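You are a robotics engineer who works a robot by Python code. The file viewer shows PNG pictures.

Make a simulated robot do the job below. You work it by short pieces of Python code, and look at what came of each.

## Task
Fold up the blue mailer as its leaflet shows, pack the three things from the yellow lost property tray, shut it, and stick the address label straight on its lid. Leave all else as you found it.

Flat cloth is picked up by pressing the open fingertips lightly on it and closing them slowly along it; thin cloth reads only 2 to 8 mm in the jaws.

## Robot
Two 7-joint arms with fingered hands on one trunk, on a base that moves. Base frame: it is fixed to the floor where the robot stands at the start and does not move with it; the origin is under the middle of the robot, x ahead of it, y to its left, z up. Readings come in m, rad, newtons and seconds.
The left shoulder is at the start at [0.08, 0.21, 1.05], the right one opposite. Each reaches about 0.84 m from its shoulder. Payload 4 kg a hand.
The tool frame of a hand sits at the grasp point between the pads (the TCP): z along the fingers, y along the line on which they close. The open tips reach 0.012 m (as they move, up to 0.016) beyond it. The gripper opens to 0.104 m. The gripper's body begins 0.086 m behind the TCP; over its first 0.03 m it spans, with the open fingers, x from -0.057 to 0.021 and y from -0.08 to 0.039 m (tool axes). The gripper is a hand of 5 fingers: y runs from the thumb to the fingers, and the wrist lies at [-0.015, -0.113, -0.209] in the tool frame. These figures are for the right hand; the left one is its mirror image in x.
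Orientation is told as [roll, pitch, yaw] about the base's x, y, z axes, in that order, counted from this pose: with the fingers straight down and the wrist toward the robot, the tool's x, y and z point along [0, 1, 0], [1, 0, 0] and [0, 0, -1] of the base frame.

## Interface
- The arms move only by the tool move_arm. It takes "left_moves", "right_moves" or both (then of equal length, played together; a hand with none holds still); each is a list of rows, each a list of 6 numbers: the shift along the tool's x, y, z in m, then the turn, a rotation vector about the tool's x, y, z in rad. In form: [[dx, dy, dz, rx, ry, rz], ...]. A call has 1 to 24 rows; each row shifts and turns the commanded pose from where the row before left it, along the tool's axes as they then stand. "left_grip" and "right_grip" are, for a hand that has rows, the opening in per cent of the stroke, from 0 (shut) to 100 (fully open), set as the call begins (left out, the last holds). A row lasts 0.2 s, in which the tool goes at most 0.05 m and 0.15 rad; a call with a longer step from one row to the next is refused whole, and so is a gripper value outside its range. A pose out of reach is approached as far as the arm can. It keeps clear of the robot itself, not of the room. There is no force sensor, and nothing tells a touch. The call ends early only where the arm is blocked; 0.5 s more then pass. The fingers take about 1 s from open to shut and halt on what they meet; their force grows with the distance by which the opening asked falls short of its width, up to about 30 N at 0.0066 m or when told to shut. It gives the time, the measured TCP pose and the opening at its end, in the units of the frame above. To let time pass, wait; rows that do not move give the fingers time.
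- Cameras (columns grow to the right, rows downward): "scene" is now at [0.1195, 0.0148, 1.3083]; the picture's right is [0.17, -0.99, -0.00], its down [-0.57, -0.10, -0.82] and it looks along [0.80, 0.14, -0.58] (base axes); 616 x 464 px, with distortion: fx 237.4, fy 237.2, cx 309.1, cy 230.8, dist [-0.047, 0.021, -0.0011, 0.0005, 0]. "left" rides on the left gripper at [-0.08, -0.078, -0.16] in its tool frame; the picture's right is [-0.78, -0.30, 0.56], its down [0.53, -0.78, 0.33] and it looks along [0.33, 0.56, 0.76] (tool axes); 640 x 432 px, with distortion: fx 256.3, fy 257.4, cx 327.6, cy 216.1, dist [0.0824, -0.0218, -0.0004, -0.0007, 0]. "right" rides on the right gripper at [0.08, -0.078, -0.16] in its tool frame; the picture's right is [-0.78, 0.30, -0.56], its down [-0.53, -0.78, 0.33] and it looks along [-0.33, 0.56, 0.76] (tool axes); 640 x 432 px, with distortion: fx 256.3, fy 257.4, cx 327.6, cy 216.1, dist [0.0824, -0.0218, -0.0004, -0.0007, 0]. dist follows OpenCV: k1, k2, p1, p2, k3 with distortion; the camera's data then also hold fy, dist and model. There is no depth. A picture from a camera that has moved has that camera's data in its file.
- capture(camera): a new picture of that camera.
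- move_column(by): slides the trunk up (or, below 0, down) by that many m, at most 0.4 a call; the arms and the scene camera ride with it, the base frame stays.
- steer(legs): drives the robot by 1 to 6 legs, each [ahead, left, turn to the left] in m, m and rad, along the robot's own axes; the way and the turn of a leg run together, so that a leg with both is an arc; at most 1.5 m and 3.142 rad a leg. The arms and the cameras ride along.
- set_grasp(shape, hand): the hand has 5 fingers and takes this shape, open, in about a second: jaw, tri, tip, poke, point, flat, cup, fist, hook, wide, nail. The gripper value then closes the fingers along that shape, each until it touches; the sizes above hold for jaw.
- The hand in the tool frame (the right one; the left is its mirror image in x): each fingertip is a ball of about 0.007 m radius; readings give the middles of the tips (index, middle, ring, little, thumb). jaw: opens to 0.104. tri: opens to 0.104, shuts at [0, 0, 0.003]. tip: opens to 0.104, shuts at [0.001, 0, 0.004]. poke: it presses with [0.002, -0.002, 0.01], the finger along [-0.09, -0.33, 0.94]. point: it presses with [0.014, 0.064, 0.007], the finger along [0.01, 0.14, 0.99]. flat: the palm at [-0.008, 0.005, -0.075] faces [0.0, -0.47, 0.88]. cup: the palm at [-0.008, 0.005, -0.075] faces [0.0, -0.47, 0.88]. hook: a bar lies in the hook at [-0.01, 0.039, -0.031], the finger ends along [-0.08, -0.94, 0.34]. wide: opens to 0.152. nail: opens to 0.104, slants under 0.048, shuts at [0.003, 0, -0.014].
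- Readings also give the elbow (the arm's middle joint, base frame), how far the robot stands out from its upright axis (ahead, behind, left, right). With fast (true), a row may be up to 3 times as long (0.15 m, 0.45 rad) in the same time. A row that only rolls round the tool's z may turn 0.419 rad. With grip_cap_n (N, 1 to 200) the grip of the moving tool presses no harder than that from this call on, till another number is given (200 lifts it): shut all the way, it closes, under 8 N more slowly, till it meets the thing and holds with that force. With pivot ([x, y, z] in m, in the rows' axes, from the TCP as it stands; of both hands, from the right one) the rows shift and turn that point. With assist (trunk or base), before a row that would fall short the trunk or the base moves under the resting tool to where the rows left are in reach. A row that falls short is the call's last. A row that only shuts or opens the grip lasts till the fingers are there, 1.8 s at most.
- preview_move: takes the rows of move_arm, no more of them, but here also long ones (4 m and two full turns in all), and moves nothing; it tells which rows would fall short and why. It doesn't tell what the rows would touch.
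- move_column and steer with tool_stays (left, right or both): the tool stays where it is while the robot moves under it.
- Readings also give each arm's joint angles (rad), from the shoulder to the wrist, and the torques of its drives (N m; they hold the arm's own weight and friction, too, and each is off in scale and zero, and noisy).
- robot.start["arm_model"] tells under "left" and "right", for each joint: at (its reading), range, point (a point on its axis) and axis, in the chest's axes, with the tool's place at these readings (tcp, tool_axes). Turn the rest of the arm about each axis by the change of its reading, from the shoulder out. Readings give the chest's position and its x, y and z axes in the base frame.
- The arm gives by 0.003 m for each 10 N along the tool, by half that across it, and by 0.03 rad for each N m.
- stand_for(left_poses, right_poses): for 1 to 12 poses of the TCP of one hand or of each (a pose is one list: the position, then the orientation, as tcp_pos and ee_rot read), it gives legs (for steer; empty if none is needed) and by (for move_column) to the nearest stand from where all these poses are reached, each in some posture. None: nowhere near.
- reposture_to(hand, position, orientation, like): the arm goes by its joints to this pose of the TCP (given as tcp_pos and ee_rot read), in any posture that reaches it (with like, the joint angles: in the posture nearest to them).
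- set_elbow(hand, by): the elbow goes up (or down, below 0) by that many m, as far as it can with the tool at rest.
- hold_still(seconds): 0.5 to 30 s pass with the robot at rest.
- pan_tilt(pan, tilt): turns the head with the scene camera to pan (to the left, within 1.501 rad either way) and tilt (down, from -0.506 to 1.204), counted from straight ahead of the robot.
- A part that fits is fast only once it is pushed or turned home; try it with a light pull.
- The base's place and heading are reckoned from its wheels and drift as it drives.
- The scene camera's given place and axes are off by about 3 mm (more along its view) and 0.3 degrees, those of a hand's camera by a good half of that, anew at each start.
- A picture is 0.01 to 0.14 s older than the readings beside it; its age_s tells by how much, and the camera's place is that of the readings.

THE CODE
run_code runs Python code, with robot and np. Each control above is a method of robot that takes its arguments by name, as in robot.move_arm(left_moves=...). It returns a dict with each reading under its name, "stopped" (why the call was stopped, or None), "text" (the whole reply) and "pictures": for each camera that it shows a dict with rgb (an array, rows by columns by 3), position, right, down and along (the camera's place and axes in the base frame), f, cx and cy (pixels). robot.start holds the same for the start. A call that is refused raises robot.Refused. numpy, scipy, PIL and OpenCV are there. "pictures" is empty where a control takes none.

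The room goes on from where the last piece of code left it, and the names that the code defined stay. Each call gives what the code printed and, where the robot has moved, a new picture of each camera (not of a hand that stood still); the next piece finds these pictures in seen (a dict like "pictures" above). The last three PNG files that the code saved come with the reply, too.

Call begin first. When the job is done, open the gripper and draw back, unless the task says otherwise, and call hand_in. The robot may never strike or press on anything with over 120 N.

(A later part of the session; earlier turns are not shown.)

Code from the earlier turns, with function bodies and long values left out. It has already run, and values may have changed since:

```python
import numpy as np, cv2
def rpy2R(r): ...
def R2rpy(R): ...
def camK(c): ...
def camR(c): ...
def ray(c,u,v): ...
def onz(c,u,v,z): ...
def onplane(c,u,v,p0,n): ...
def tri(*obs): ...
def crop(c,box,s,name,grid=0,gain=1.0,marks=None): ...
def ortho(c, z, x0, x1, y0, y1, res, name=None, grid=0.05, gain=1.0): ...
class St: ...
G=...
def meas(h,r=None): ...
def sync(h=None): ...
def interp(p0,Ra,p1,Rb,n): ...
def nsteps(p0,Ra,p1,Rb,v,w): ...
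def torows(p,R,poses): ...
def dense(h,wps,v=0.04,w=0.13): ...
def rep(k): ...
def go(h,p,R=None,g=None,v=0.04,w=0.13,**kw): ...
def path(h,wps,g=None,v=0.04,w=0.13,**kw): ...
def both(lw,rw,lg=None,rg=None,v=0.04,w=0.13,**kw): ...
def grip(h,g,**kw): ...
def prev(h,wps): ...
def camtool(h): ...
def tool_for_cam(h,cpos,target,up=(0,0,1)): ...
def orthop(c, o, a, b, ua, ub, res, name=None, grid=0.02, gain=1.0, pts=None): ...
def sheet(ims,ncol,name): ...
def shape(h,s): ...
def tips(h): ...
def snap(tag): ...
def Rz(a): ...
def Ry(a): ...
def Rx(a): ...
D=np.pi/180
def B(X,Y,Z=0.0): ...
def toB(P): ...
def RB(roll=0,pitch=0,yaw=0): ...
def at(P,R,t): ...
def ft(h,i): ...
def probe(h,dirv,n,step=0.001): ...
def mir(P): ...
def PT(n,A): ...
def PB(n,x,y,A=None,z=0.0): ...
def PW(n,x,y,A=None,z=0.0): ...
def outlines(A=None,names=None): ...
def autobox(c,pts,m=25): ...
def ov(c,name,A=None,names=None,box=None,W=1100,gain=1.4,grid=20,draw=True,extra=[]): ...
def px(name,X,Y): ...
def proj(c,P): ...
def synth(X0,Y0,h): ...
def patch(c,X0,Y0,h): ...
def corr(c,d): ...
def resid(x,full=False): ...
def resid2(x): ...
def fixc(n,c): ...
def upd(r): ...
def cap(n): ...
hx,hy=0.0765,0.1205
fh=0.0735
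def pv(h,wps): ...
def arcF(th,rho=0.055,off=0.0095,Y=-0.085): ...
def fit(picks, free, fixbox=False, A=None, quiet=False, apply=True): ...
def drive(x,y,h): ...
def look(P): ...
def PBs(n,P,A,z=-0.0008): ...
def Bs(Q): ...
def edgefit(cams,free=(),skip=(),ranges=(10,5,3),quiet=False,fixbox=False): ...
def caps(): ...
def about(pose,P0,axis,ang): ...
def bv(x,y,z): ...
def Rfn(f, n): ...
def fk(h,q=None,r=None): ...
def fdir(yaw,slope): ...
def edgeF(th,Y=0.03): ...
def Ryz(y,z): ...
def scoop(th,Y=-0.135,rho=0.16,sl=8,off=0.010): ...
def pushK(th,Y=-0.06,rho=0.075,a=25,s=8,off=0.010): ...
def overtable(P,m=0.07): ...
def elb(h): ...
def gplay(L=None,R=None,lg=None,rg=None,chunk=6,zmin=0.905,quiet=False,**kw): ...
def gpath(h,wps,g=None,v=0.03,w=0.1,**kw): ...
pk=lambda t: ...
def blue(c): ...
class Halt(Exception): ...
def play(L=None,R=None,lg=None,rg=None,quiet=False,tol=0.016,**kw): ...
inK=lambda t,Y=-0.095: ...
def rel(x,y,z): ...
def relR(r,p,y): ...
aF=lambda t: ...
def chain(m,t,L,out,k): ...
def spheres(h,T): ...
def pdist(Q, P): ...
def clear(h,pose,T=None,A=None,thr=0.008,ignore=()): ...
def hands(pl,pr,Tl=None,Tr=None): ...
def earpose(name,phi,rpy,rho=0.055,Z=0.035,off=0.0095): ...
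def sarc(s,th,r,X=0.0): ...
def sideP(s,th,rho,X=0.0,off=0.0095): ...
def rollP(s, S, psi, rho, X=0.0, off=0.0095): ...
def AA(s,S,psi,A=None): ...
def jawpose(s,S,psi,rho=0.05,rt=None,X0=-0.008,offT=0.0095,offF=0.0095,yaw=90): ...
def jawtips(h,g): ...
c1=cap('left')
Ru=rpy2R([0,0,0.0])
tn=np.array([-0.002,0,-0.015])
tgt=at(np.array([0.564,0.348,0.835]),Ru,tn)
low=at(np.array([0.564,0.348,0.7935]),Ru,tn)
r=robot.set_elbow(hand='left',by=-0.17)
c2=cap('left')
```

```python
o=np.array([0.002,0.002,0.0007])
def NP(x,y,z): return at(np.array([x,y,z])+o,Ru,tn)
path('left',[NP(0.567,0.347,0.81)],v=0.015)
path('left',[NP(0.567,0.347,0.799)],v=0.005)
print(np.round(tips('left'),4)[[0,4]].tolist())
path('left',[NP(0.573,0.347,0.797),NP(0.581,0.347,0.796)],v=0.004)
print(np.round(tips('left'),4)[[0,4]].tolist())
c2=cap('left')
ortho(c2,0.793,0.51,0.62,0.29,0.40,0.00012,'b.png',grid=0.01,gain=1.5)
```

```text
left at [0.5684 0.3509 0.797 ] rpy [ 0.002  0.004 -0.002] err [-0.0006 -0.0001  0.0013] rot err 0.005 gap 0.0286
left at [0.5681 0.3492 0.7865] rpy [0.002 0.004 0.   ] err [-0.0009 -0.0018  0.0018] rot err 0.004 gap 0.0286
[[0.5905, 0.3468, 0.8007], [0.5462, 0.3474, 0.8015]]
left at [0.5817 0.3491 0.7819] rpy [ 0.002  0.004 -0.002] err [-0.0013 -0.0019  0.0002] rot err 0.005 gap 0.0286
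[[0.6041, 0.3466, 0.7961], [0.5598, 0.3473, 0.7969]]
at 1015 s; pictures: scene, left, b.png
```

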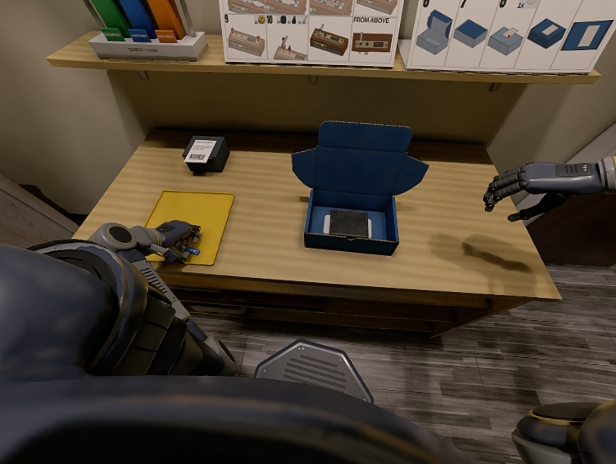

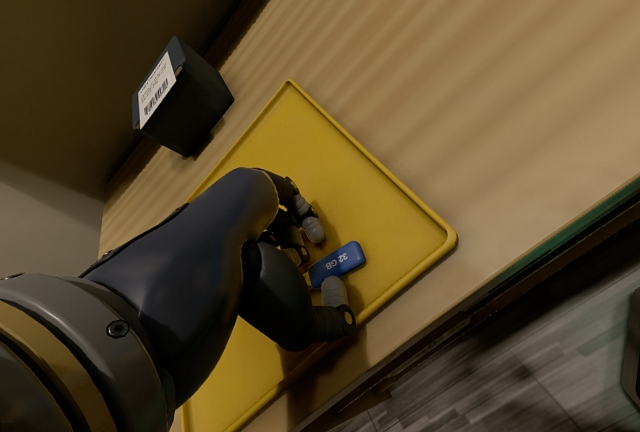

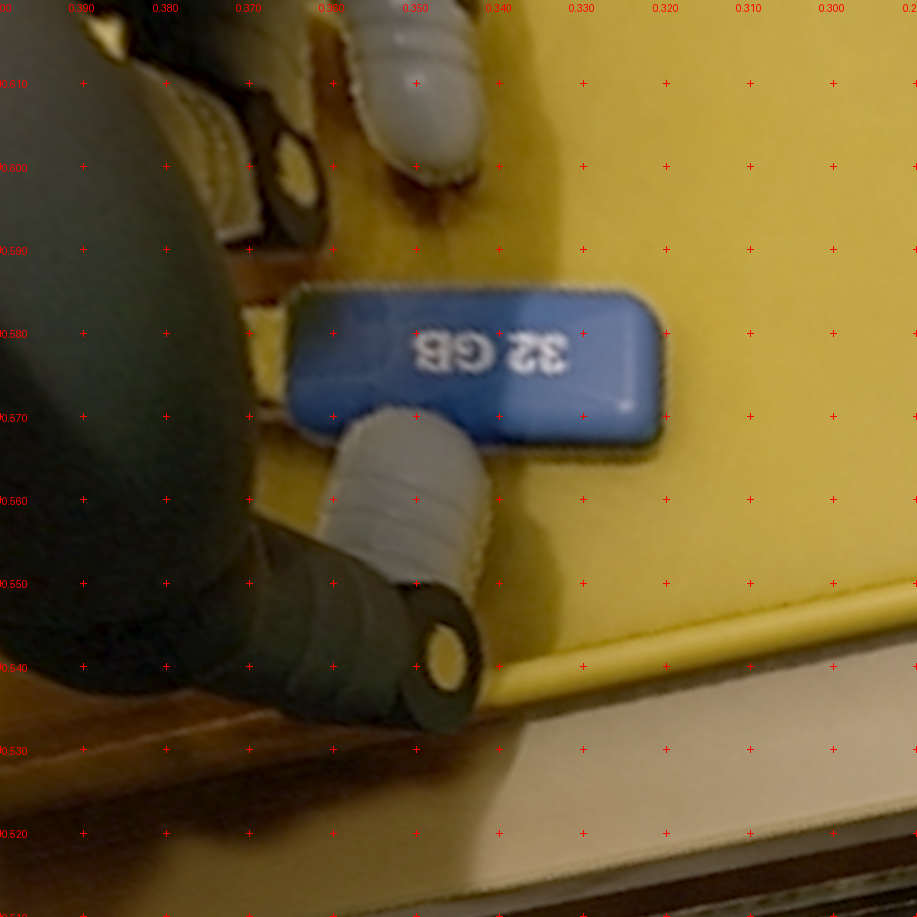

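```python
path('left',[NP(0.586,0.347,0.796)],v=0.004)
path('left',[NP(0.5805,0.347,0.796)],v=0.004)
for z in (0.793,0.791,0.789,0.787):
    path('left',[NP(0.5805,0.347,z)],v=0.004)
    e=meas('left')[0][2]-G.cmd['left'][0][2]
    print(np.round(tips('left'),4)[[0,4]].tolist())
    if e>0.0016: break
grip('left',0,grip_cap_n=5)
print(np.round(tips('left'),4)[[0,4]].tolist())
for dz in (0.008,0.016,0.028):
    path('left',[NP(0.5805,0.347,z+dz)],v=0.008)
print(np.round(tips('left'),4)[[0,4]].tolist())
c2=cap('left'); crop(c2,(250,170,450,350),5,'b.png',gain=1.5)
```

```text
left at [0.587  0.3497 0.7822] rpy [ 0.002  0.006 -0.002] err [-0.001  -0.0013  0.0005] rot err 0.007 gap 0.0286
left at [0.5819 0.3486 0.783 ] rpy [0.002 0.004 0.   ] err [-0.0006 -0.0024  0.0013] rot err 0.004 gap 0.0286
left at [0.5816 0.349  0.7806] rpy [ 0.002  0.004 -0.002] err [-0.0009 -0.002   0.0019] rot err 0.005 gap 0.0286
[[0.604, 0.3465, 0.7948], [0.5597, 0.3472, 0.7956]]
left at [0.5814 0.35   0.7801] rpy [ 0.002  0.004 -0.002] err [-0.0011 -0.001   0.0014] rot err 0.005 gap 0.0134
[[0.5942, 0.3453, 0.7926], [0.5655, 0.3474, 0.7951]]
left at [0.5812 0.3498 0.7869] rpy [ 0.002  0.004 -0.002] err [-0.0013 -0.0012  0.0002] rot err 0.005 gap 0.0125
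left at [0.5818 0.3511 0.7956] rpy [ 0.004  0.004 -0.002] err [-0.0007  0.0001  0.0009] rot err 0.006 gap 0.0125
left at [0.5822 0.3511 0.8084] rpy [ 0.004  0.004 -0.002] err [-0.0003  0.0001  0.0017] rot err 0.006 gap 0.0125
[[0.5953, 0.3476, 0.8214], [0.5663, 0.3485, 0.8234]]
at 1020 s; pictures: scene, left, b.png
```

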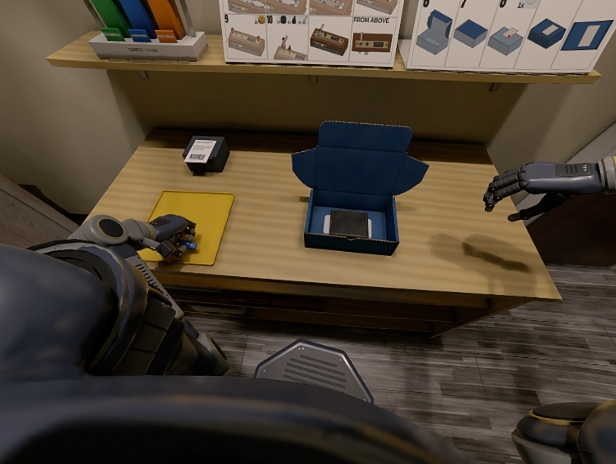

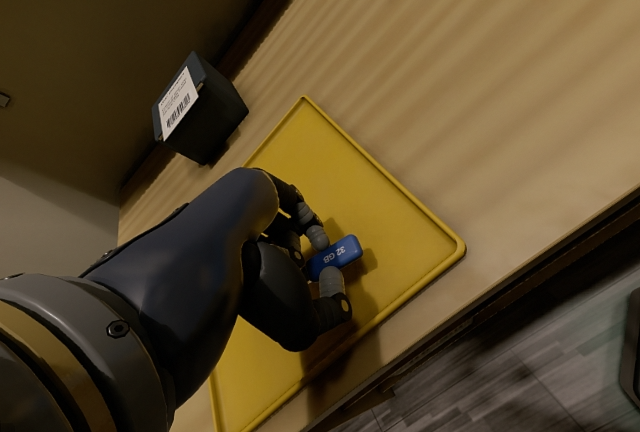

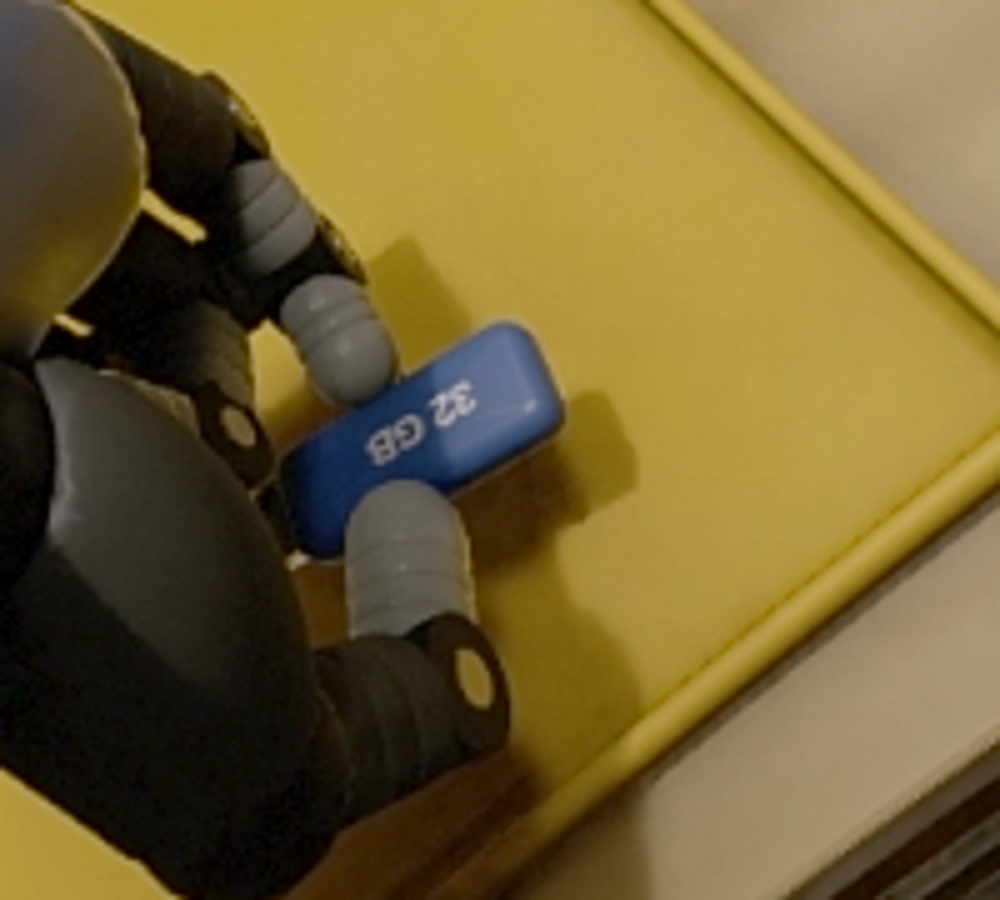

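```python
gpath('left',[NP(0.64,0.34,0.85),NP(0.70,0.30,0.87)],v=0.02)
r=robot.set_elbow(hand='left',by=0.08); upd(r); print(G.last['left_elbow'],G.last['left_finger_gap'])
Rq=RB(0,0,0)
w=[at(B(-0.025,0.2,0.115),RB(0,0,-10),tn),at(B(-0.005,0.0,0.115),Rq,tn)]
print(pv('left',w+[at(B(0,0,0.044),Rq,tn)]))
print(clear('left',at(B(0,0,0.044),Rq,tn),thr=0.012))
gpath('left',w,v=0.025)
path('left',[at(B(0.0,0.0,0.056),Rq,tn)],v=0.015)
cs=caps(); crop(cs[1],(250,150,480,380),4,'b.png',gain=1.8); ov(cs[2],'c.png',gain=1.8,draw=False)
```

```text
left at [0.7028 0.302  0.856 ] rpy [0.003 0.008 0.   ] err [ 0.0008 -0.002   0.0003] rot err 0.009 gap 0.0116
  elbow [0.3717, 0.2381, 0.8727]
[0.5434, 0.0447, 0.9485] 0.0116
every row is in reach
[]
left at [ 0.767  -0.0685  0.8844] rpy [ 0.    -0.003  0.151] err [-0.0003 -0.0024  0.0014] rot err 0.005 gap 0.0121
  elbow [0.376, -0.1133, 0.9849]
left at [ 0.7704 -0.0676  0.8248] rpy [ 0.    -0.002  0.153] err [-0.0018 -0.0023  0.0008] rot err 0.003 gap 0.0121
c.png box (203, 0, 470, 244) scale 3.607
at 1032 s; pictures: scene, left, b.png, c.png
```

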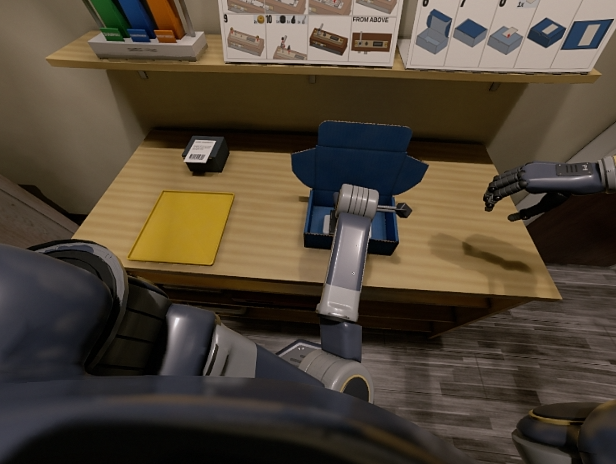

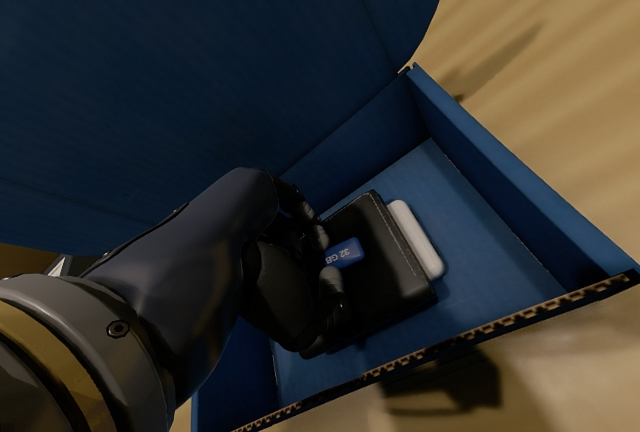

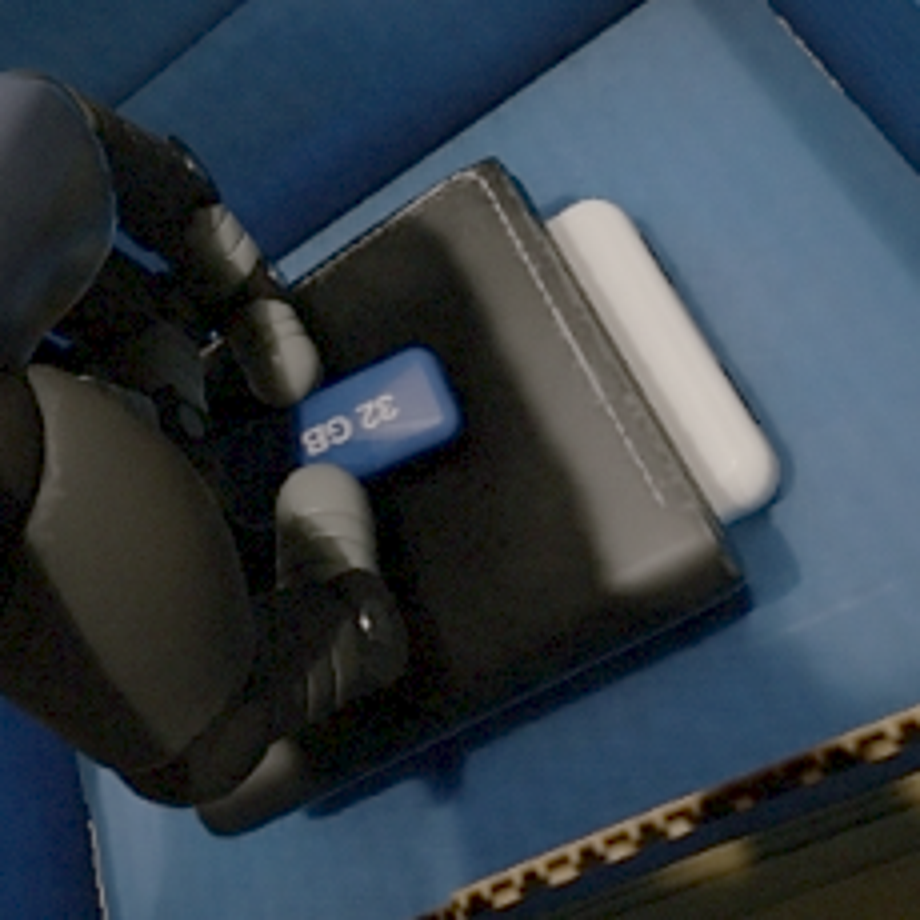

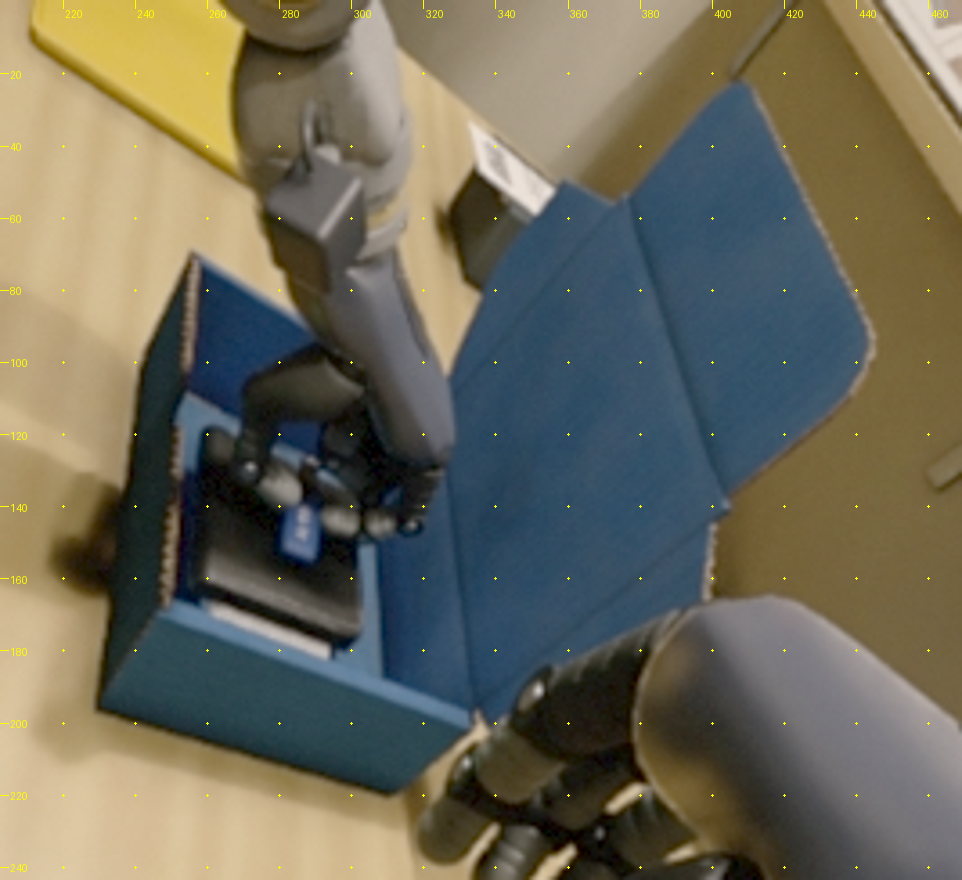

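```python
for z in (0.049,0.046,0.044):
    path('left',[at(B(0.0,0.0,z),Rq,tn)],v=0.005)
    e=meas('left')[0][2]-G.cmd['left'][0][2]
    if e>0.0025: break
grip('left',32)
path('left',[at(B(0.0,0.0,0.06),Rq,tn)],v=0.008)
gpath('left',[at(B(-0.01,0.0,0.14),Rq,tn)],v=0.03)
cs=caps(); ov(cs[1],'b.png',gain=1.8,draw=False)
print(G.last['left_joint angles'],G.last['right_joint angles'])
```

```text
left at [ 0.7705 -0.0669  0.8189] rpy [ 0.    -0.002  0.153] err [-0.0017 -0.0016  0.0019] rot err 0.003 gap 0.0121
left at [ 0.772  -0.066   0.8153] rpy [-0.002 -0.003  0.153] err [-0.0002 -0.0007  0.0013] rot err 0.004 gap 0.0129
left at [ 0.7705 -0.0675  0.8141] rpy [-0.002 -0.003  0.153] err [-0.0017 -0.0022  0.0021] rot err 0.004 gap 0.0132
left at [ 0.77   -0.0658  0.8125] rpy [ 0.    -0.002  0.153] err [-0.0022 -0.0005  0.0005] rot err 0.003 gap 0.0343
left at [ 0.7709 -0.0674  0.8278] rpy [ 0.    -0.002  0.153] err [-0.0013 -0.0021 -0.0002] rot err 0.003 gap 0.0343
left at [ 0.7608 -0.0684  0.9079] rpy [ 0.    -0.002  0.153] err [-0.0016 -0.0015 -0.0001] rot err 0.003 gap 0.0343
  elbow [0.3767, -0.1189, 0.994]
b.png box (0, 0, 606, 432) scale 1.815
[-1.386, 1.04, 1.182, 1.702, -1.065, -1.323, 0.028] [1.169, 1.494, -1.391, 1.257, 2.225, -1.464, -1.264]
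at 1038 s; pictures: scene, left, b.png
```

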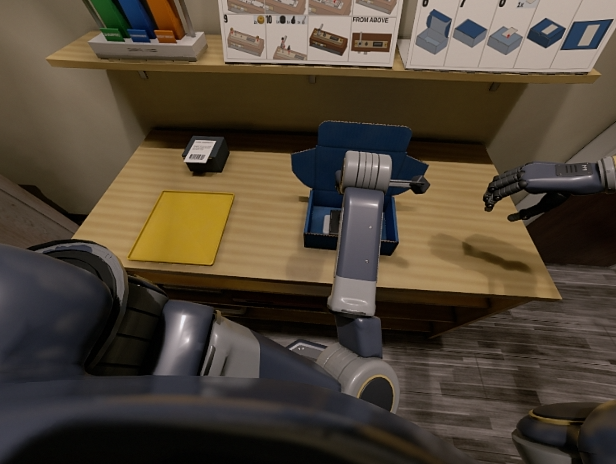

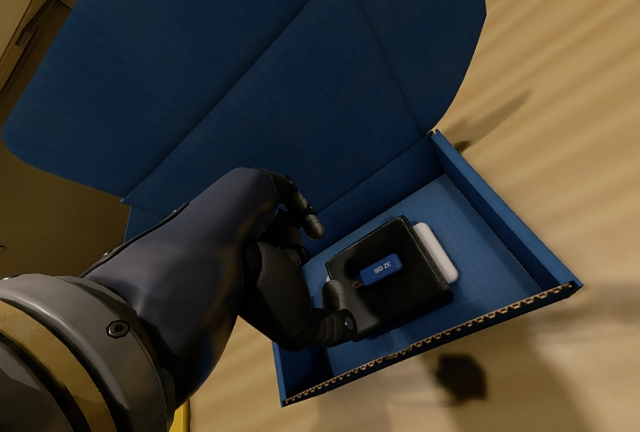

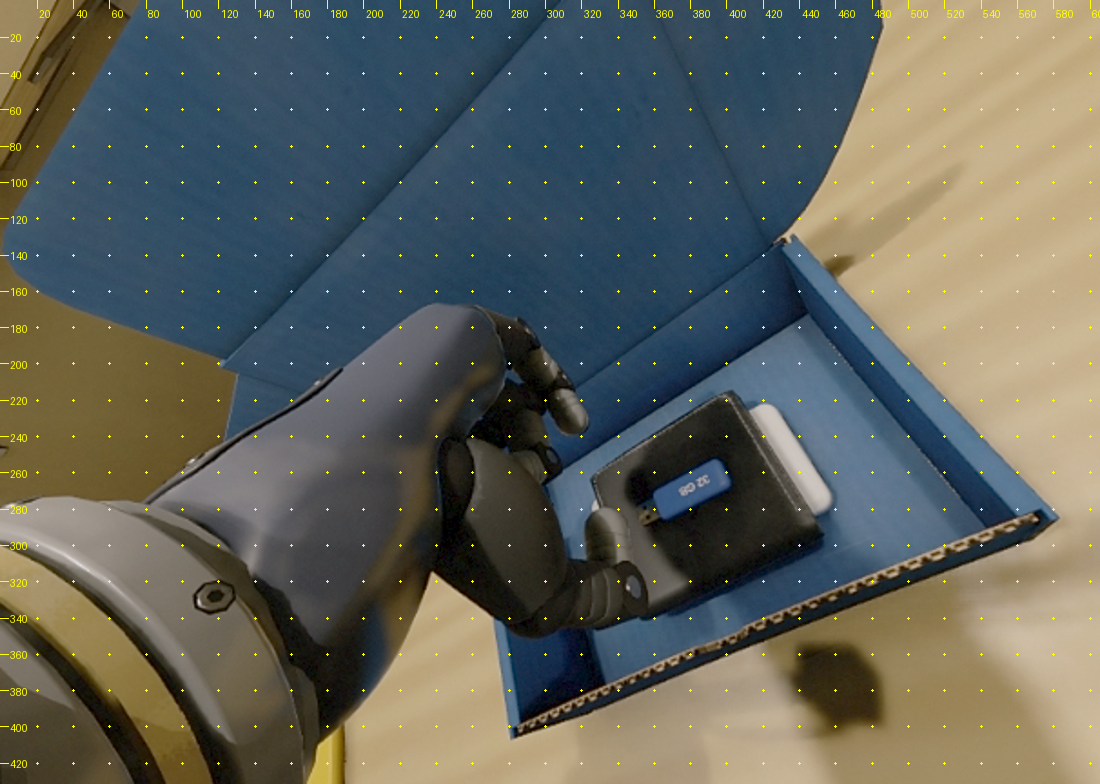

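```python
w=[at(B(-0.06,0.05,0.2),Rq,tn),(np.array([0.66,0.30,1.02]),rpy2R([0,0,-0.2]))]
print(pv('left',w))
gpath('left',w,v=0.04)
print(G.last['left_joint angles'],G.last['left_elbow'])
```

```text
every row is in reach
left at [0.656  0.2988 1.021 ] rpy [ 0.002  0.005 -0.204] err [-0.004  -0.0012  0.001 ] rot err 0.007 gap 0.0343
  elbow [0.6127, 0.0429, 1.2395]
[-0.274, 1.866, 1.44, 1.969, -1.281, -1.791, -1.873] [0.6127, 0.0429, 1.2395]
at 1042 s; pictures: scene, left
```

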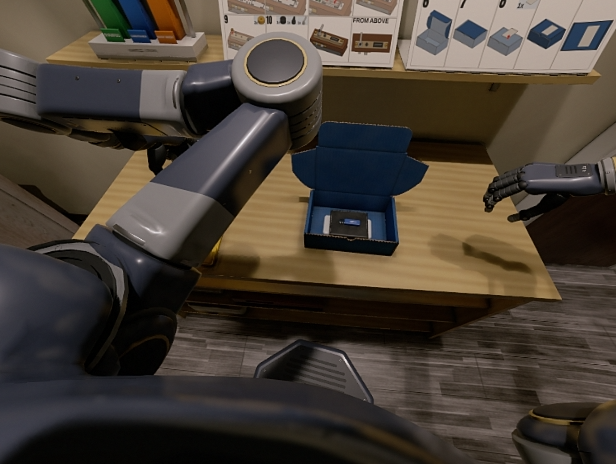

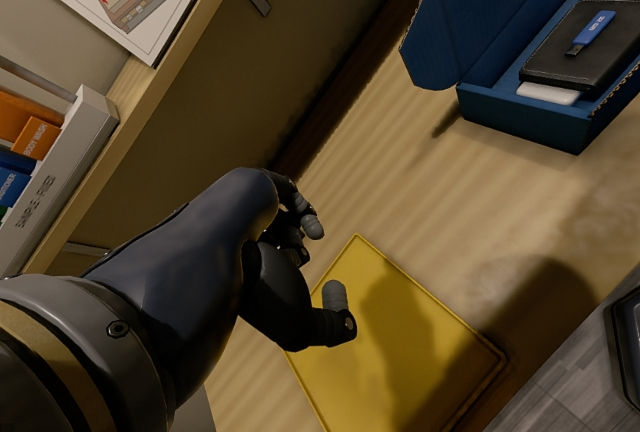

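```python
go('left',np.array([0.63,0.30,1.06]),rpy2R([0,0,-0.2]),v=0.04)
try:
    r=robot.reposture_to(hand='left',position=[0.64,0.28,1.06],orientation=[-0.4,0,-0.3],like=[1.4,1.5,-1.5,1.8,1.5,-0.9,0.3]); upd(r); sync()
    print(r['stopped'])
except robot.Refused as e: print('refused',e)
print(G.last['left_joint angles'],G.last['left_elbow']); rep('left'); rep('right')
```

```text
left at [0.6269 0.2964 1.0605] rpy [ 0.003  0.001 -0.201] err [-0.0031 -0.0036  0.0005] rot err 0.003 gap 0.0343
refused it found no way there; nothing moved
[-0.264, 1.951, 1.307, 1.998, -1.417, -1.89, -1.906] [0.6099, 0.0462, 1.26]
left at [0.6269 0.2964 1.0605] rpy [ 0.003  0.001 -0.201] err [-0.0031 -0.0036  0.0005] rot err 0.003 gap 0.0343
right at [ 0.7642 -0.3713  0.9836] rpy [ 0.006 -0.175  1.376] err [-0.0017 -0.      0.0006] rot err 0.010 gap 0.0364
at 1042 s; pictures: scene, left
```

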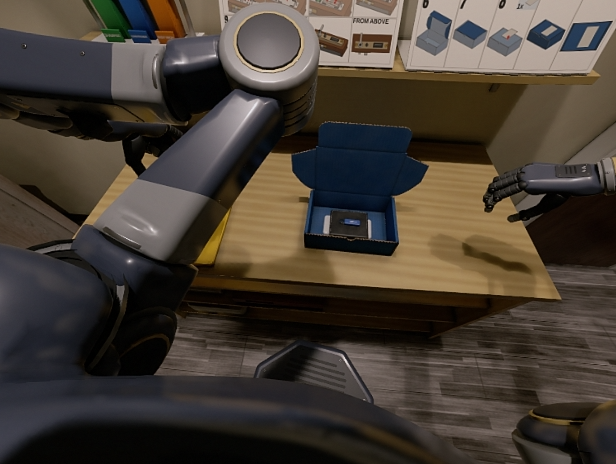

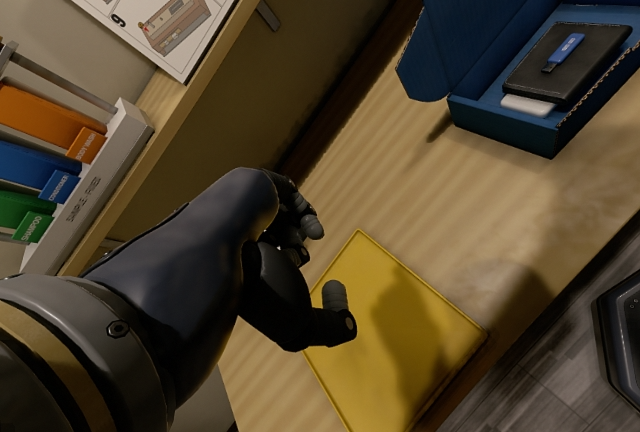

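```python
go('left',np.array([0.70,0.28,1.06]),rpy2R([0,0,-0.2]),v=0.04)
for i in range(3):
    r=robot.set_elbow(hand='left',by=-0.15); upd(r)
    print(r['stopped'],G.last['left_joint angles'],G.last['left_elbow'])
rep('left')
```

```text
left at [0.6982 0.2787 1.0597] rpy [ 0.001  0.008 -0.203] err [-0.0018 -0.0013 -0.0003] rot err 0.009 gap 0.0343
None [-0.302, 1.674, 1.178, 1.855, -1.1, -2.0, -1.569] [0.6228, 0.0334, 1.1747]
None [-0.302, 1.674, 1.18, 1.855, -1.1, -1.998, -1.571] [0.6228, 0.0334, 1.1747]
None [-0.302, 1.676, 1.18, 1.855, -1.1, -1.998, -1.571] [0.6232, 0.0302, 1.1716]
left at [0.6972 0.2795 1.0605] rpy [ 0.003  0.004 -0.202] err [-0.0028 -0.0005  0.0005] rot err 0.005 gap 0.0343
at 1045 s; pictures: scene, left
```

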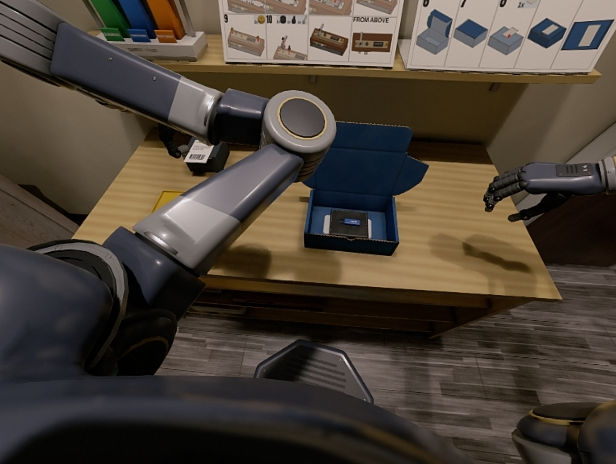

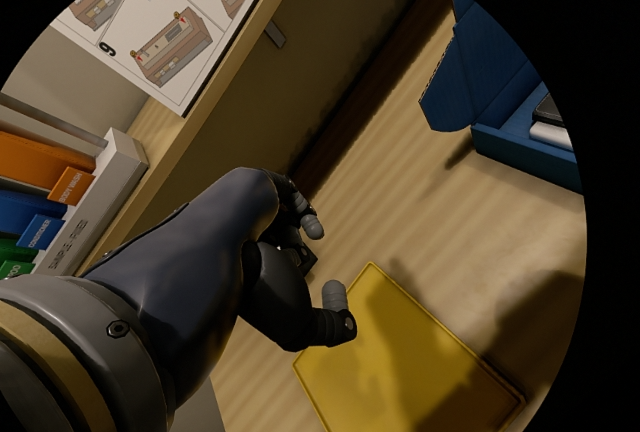

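```python
wr=np.array([0.015,-0.113,-0.209])
def fromwrist(Wp,R): return (np.array(Wp)-R@wr,R)
q=fromwrist([0.54,0.34,1.2],rpy2R([0,-0.7,-0.1])); print(q[0],pv('left',[q]))
gpath('left',[q],v=0.04)
print(G.last['left_joint angles'],G.last['left_elbow'])
for i in range(3):
    r=robot.set_elbow(hand='left',by=-0.12); upd(r)
    print(r['stopped'],G.last['left_joint angles'],G.last['left_elbow'])
rep('left')
```

```text
[0.7585 0.303  1.1129] every row is in reach
left at [0.758  0.3023 1.1126] rpy [ 0.005 -0.699 -0.103] err [-0.0005 -0.0007 -0.0003] rot err 0.004 gap 0.0343
  elbow [0.6129, 0.0546, 1.2563]
[-0.239, 1.932, 1.593, 2.014, -0.597, -1.817, -1.812] [0.6129, 0.0546, 1.2563]
None [-0.202, 1.585, 1.342, 2.009, -0.269, -1.972, -1.447] [0.6322, 0.0611, 1.1443]
None [-0.058, 1.206, 1.059, 2.007, 0.169, -1.99, -1.012] [0.6153, 0.1062, 1.0286]
None [0.515, 0.799, 0.323, 2.005, 0.747, -1.707, -0.428] [0.5189, 0.2316, 0.9192]
left at [0.7572 0.3028 1.1128] rpy [ 0.003 -0.698 -0.101] err [-0.0013 -0.0002 -0.0001] rot err 0.003 gap 0.0343
at 1052 s; pictures: scene, left
```

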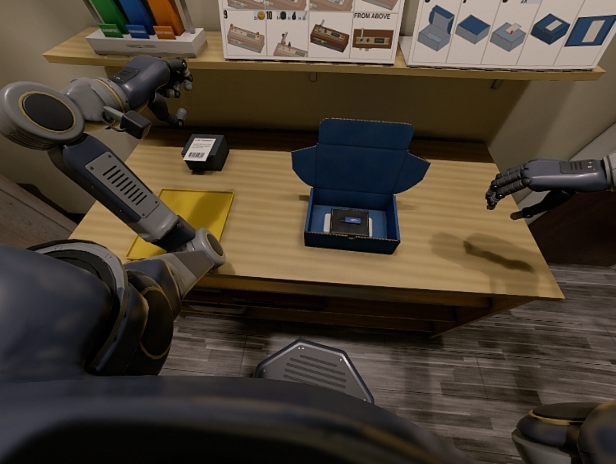

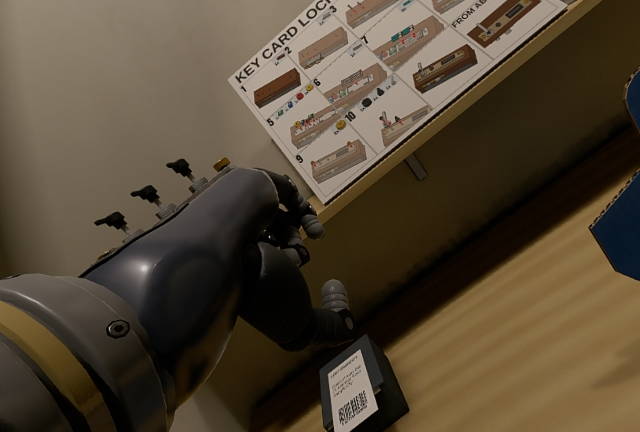

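```python
q=fromwrist([0.55,0.22,1.26],rpy2R([0,-0.45,-0.8])); print(q[0],toB(q[0]),pv('left',[q]))
w=dense('left',[q],v=0.04,w=0.13) if False else None
path('left',[q],v=0.04)
print(G.last['left_joint angles'],G.last['left_elbow'])
r=robot.set_elbow(hand='left',by=0.08); upd(r)
print(r['stopped'],G.last['left_joint angles'],G.last['left_elbow'])
```

```text
[0.6735 0.0713 1.121 ] [-0.0764  0.1523  0.338 ] every row is in reach
left at [0.6754 0.0685 1.1214] rpy [-0.001 -0.448 -0.802] err [ 0.0019 -0.0028  0.0004] rot err 0.003 gap 0.0343
[0.712, 1.011, -0.354, 2.15, 1.363, -1.752, 0.056] [0.5165, 0.3031, 0.9766]
None [1.166, 1.285, -0.822, 2.152, 1.632, -1.257, 0.089] [0.4337, 0.4013, 1.0513]
at 1056 s; pictures: scene, left
```

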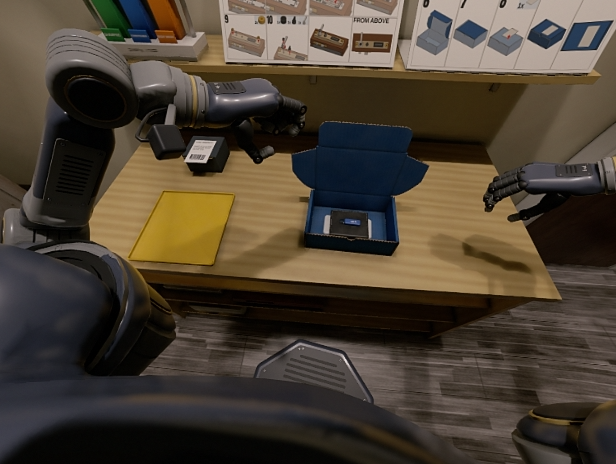

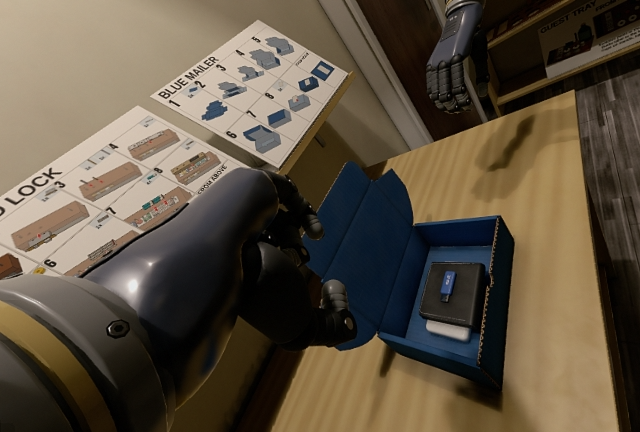

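```python
shape('left','jaw')
look(B(0,0,0.1))
cs=caps(); edgefit(cs,free=('lid',),skip=('F','eFL','eFR','eKR','eKL','base'),ranges=(6,4,3))
def lidP(s,Y,dep=0.0,L=None):
    K=G.A['K']*D; a=K+(G.A['lid'] if L is None else L)*D
    X=hx+fh*np.cos(K)+s*np.cos(a)-dep*np.sin(a); Z=fh*np.sin(K)+s*np.sin(a)+dep*np.cos(a)
    return B(X,Y,Z)
def flapP(sd,a,w,s,off=0.0095,L=None):
    a=a*D
    return lidP(s,sd*(0.1105+w*np.cos(a)+off*np.sin(a)),w*np.sin(a)-off*np.cos(a),L)
tmid={'right':np.array([-0.011,0.059,0.004]),'left':np.array([0.011,0.059,0.004])}
Rpl=RB(-18,0,-4); Ppl=(lidP(0.175,-0.055,-0.00125),Rpl)
print(clear('left',Ppl,T=jawtips('left',2),thr=0.012), clear('left',Ppl,T=jawtips('left',35),thr=0.012))
print(pv('left',[(lidP(0.27,0.0,0.01),Rpl),(lidP(0.26,-0.055,0),Rpl),Ppl]))
Rs=RB(75,0,0); W=[]
for a in (0,20,40,60,80,100,112,122):
    q=at(flapP(-1,a,0.047,0.095),Rs,tmid['right']); W.append(q); A=dict(G.A); A['dR']=a
    print(a,clear('right',q,T=jawtips('right',100),A=A,thr=0.01),hands(Ppl,q,Tl=jawtips('left',2),Tr=jawtips('right',100)))
pre=at(flapP(-1,0,0.10,0.095,off=0.02),Rs,tmid['right'])
print(pv('right',[pre]+W))
ov(cs[0],'a.png')
```

```text
box [ 0.7728 -0.0669  0.1543] {'lid': (0.2, 11)} n 494 med res 0.56
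['lid/middletip 12', 'T/indextip -1'] []
every row is in reach
0 ['dR/indextip -1'] indextip/indextip 95
20 ['dR/indextip -2'] indextip/indextip 97
40 ['dR/indextip -3'] indextip/indextip 96
60 ['dR/indextip -4'] thumbtip/indextip 92
80 ['dR/indextip -4'] thumbtip/indextip 84
100 ['dR/indextip -4'] thumbtip/indextip 75
112 ['dR/indextip -3'] thumbtip/indextip 69
122 ['dR/indextip -3'] thumbtip/indextip 64
every row is in reach
a.png box (211, 110, 394, 291) scale 4.862
at 1061 s; pictures: scene, left, a.png
```

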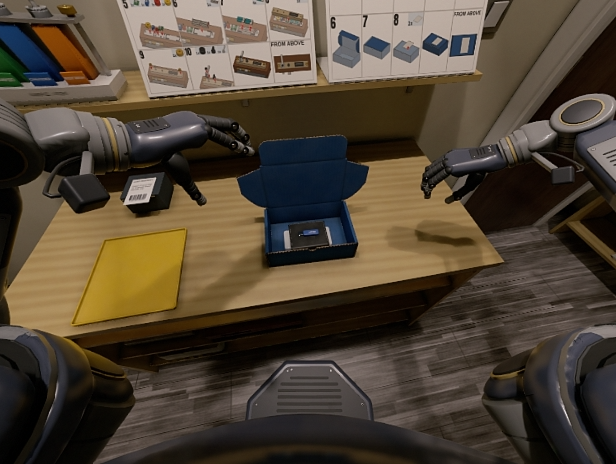

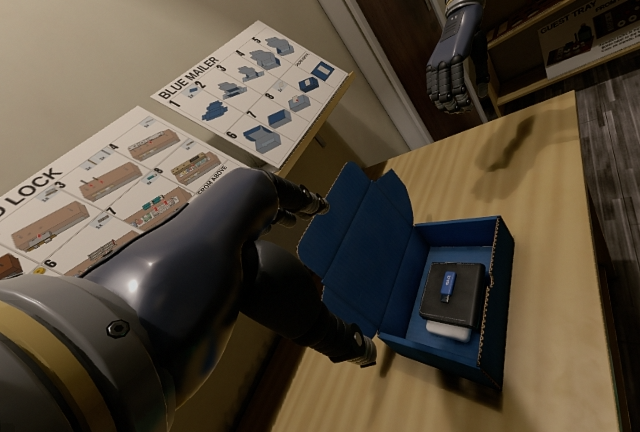

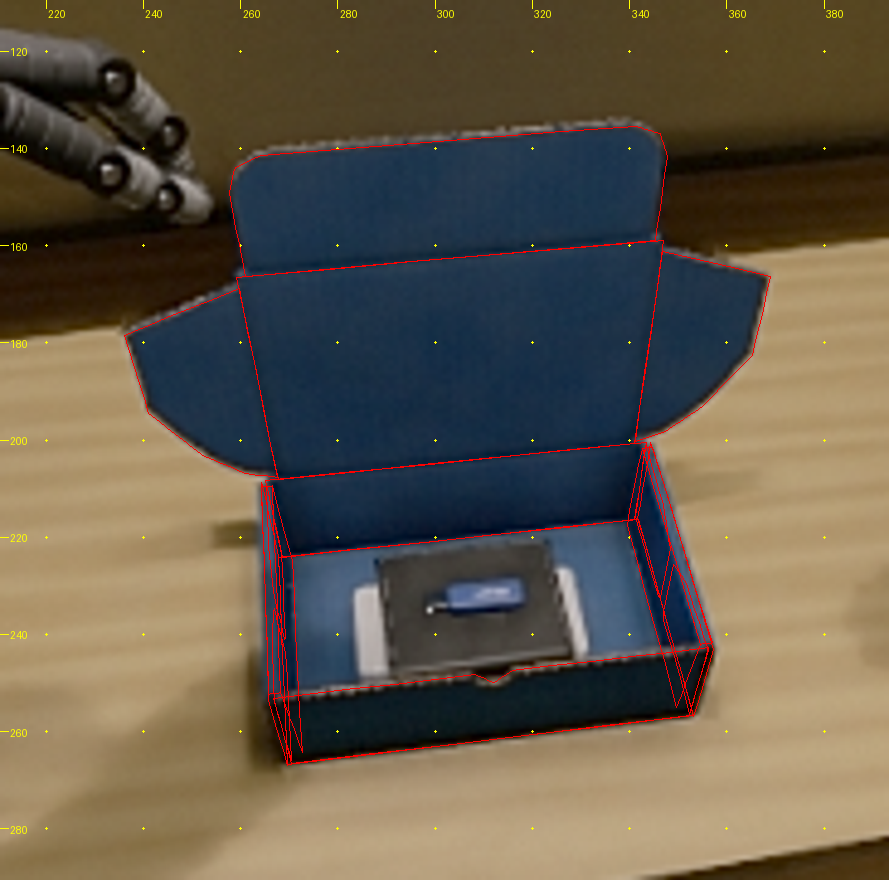

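```python
tind={'right':np.array([0.006,0.059,0.003]),'left':np.array([-0.006,0.059,0.003])}
oL=np.array([0.0015,0.002,0])
gpath('left',[(lidP(0.275,0.02,0.02),Rpl),(lidP(0.26,-0.055,0)+oL,Rpl)],g=35,v=0.04)
go('left',Ppl[0]+oL,Rpl,v=0.02)
print(np.round([toB(t) for t in tips('left')],4).tolist())
grip('left',0,grip_cap_n=25)
print(np.round([toB(t) for t in tips('left')],4).tolist())
cs=caps(); edgefit(cs,free=('lid','T'),skip=('F','eFL','eFR','eKR','eKL','base'),ranges=(8,5,3))
pre=at(flapP(-1,0,0.10,0.105,off=0.02),Rs,tind['right'])
gpath('right',[pre],g=100,v=0.035)
gpath('right',[at(flapP(-1,0,0.047,0.105,off=0.016),Rs,tind['right'])],v=0.02)
cs=caps(); ov(cs[0],'a.png',box=(211,90,450,291)); ov(cs[2],'c.png',gain=1.8)
```

```text
left at [ 0.8651 -0.1057  1.1155] rpy [-0.313  0.004  0.082] err [-0.0009  0.0005 -0.0009] rot err 0.005 gap 0.0351
  elbow [0.626, 0.2177, 1.2044]
left at [ 0.8644 -0.1089  1.0311] rpy [-0.313  0.004  0.082] err [-0.001  -0.0026 -0.0003] rot err 0.005 gap 0.0351
[[0.1076, -0.0645, 0.2463], [0.1106, -0.0486, 0.2404], [0.1114, -0.0305, 0.2388], [0.1153, -0.0135, 0.2461], [0.0577, -0.0549, 0.245]]
left at [ 0.8631 -0.108   1.0315] rpy [-0.313  0.001  0.079] err [-0.0023 -0.0017  0.0001] rot err 0.006 gap 0.0003
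[[0.0873, -0.0642, 0.2471], [0.0878, -0.0452, 0.2413], [0.0869, -0.0282, 0.2389], [0.088, -0.0112, 0.2467], [0.0748, -0.0564, 0.2451]]
box [ 0.7708 -0.0673  0.1534] {'lid': (0.2, 10), 'T': (0.2, 62)} n 427 med res 0.52
right at [ 0.8441 -0.2726  0.9554] rpy [ 1.316 -0.001  0.16 ] err [-0.0009  0.0008 -0.0006] rot err 0.009 gap 0.0973
  elbow [0.4622, -0.5255, 1.0116]
right at [ 0.8339 -0.2199  0.9581] rpy [ 1.314 -0.002  0.159] err [0.0009 0.0018 0.002 ] rot err 0.007 gap 0.0973
  elbow [0.4591, -0.5212, 1.0013]
a.png box (211, 90, 450, 291) scale 4.378
c.png box (103, 117, 418, 432) scale 2.794
at 1077 s; pictures: scene, right, left, a.png, c.png
```

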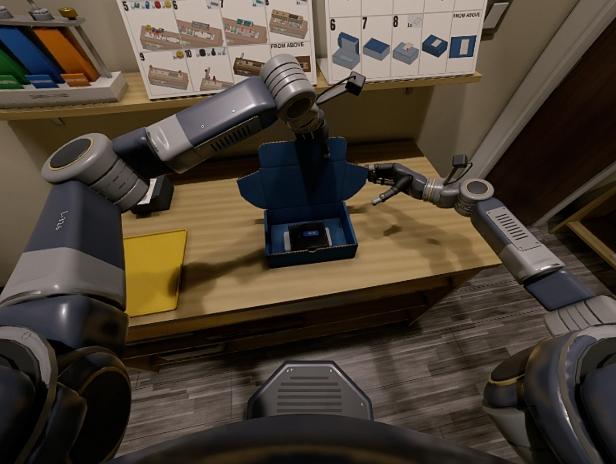

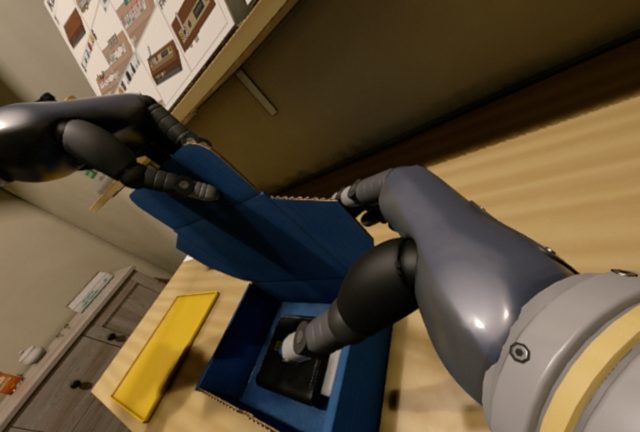

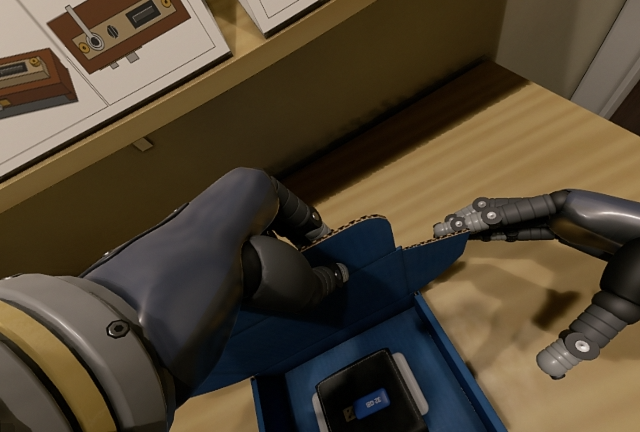

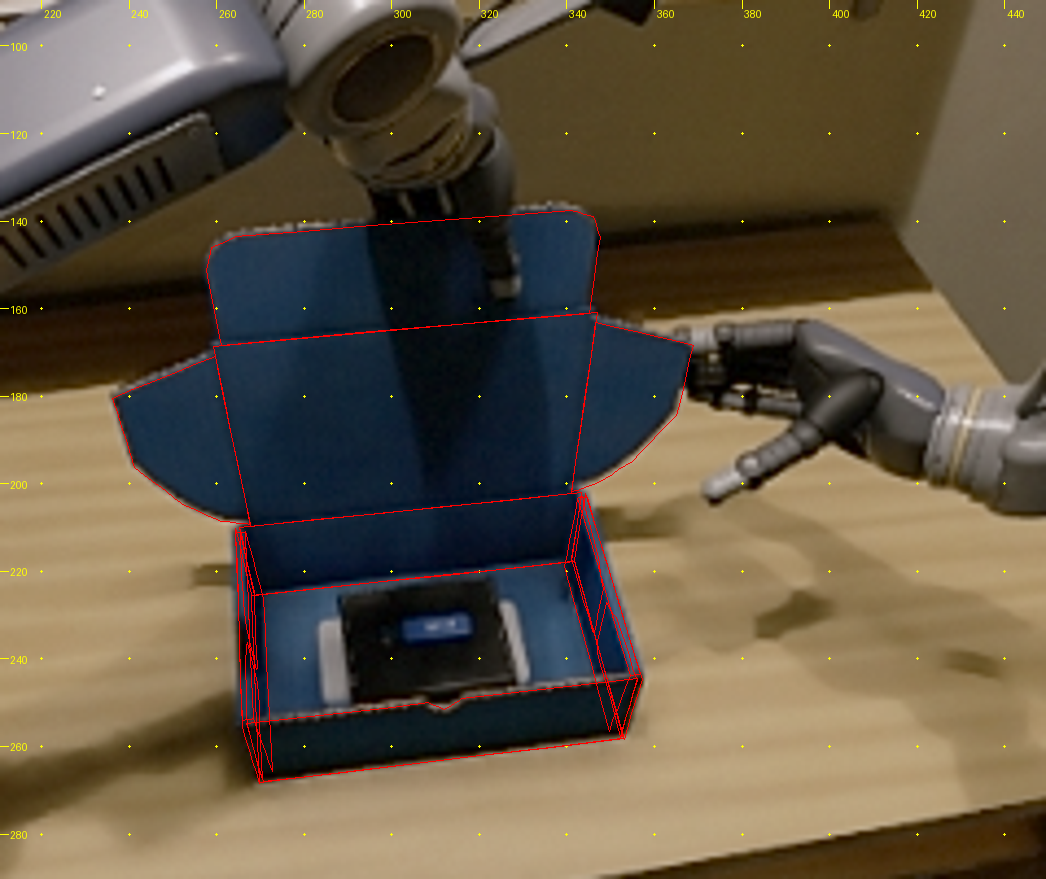

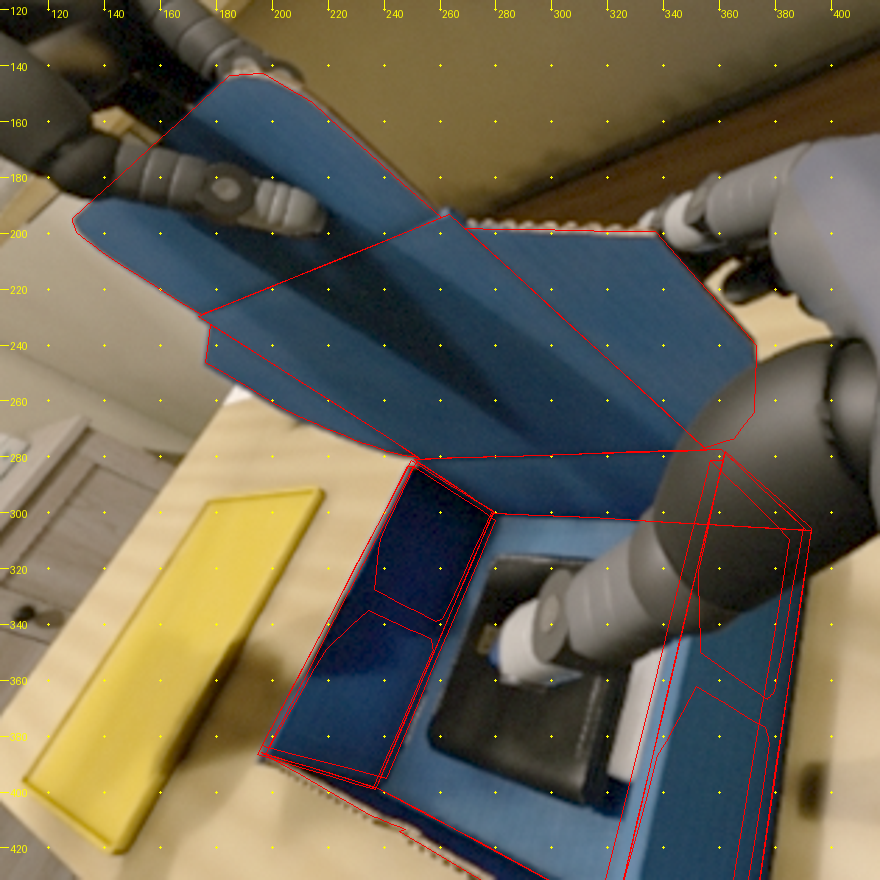

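```python
gpath('right',[at(flapP(-1,a,0.047,0.105),Rs,tind['right']) for a in (0,15,30,45,58,70)],v=0.012)
rep('left')
cs=caps(); G.A['dR']=66
edgefit(cs,free=('lid','T','dR'),skip=('F','eFL','eFR','eKR','eKL','base'),ranges=(12,6,3))
ov(cs[0],'a.png',box=(211,90,450,291)); ov(cs[1],'b.png',gain=1.8); ov(cs[2],'c.png',gain=1.8)
```

```text
right at [ 0.7735 -0.2085  0.9587] rpy [ 1.313 -0.002  0.154] err [0.0001 0.0001 0.0013] rot err 0.004 gap 0.0949
  elbow [0.4069, -0.5301, 0.9949]
left at [ 0.8637 -0.1074  1.0316] rpy [-0.314  0.004  0.072] err [-0.0017 -0.0011  0.0002] rot err 0.013 gap 0.0003
box [ 0.7576 -0.0611  0.0926] {'lid': (-5.3, 19), 'T': (0.8, 64), 'dR': (64.6, 57)} n 409 med res 0.52
a.png box (211, 90, 450, 291) scale 4.378
b.png box (76, 189, 549, 432) scale 2.326
c.png box (147, 70, 434, 432) scale 2.431
at 1083 s; pictures: scene, right, a.png, b.png, c.png
```

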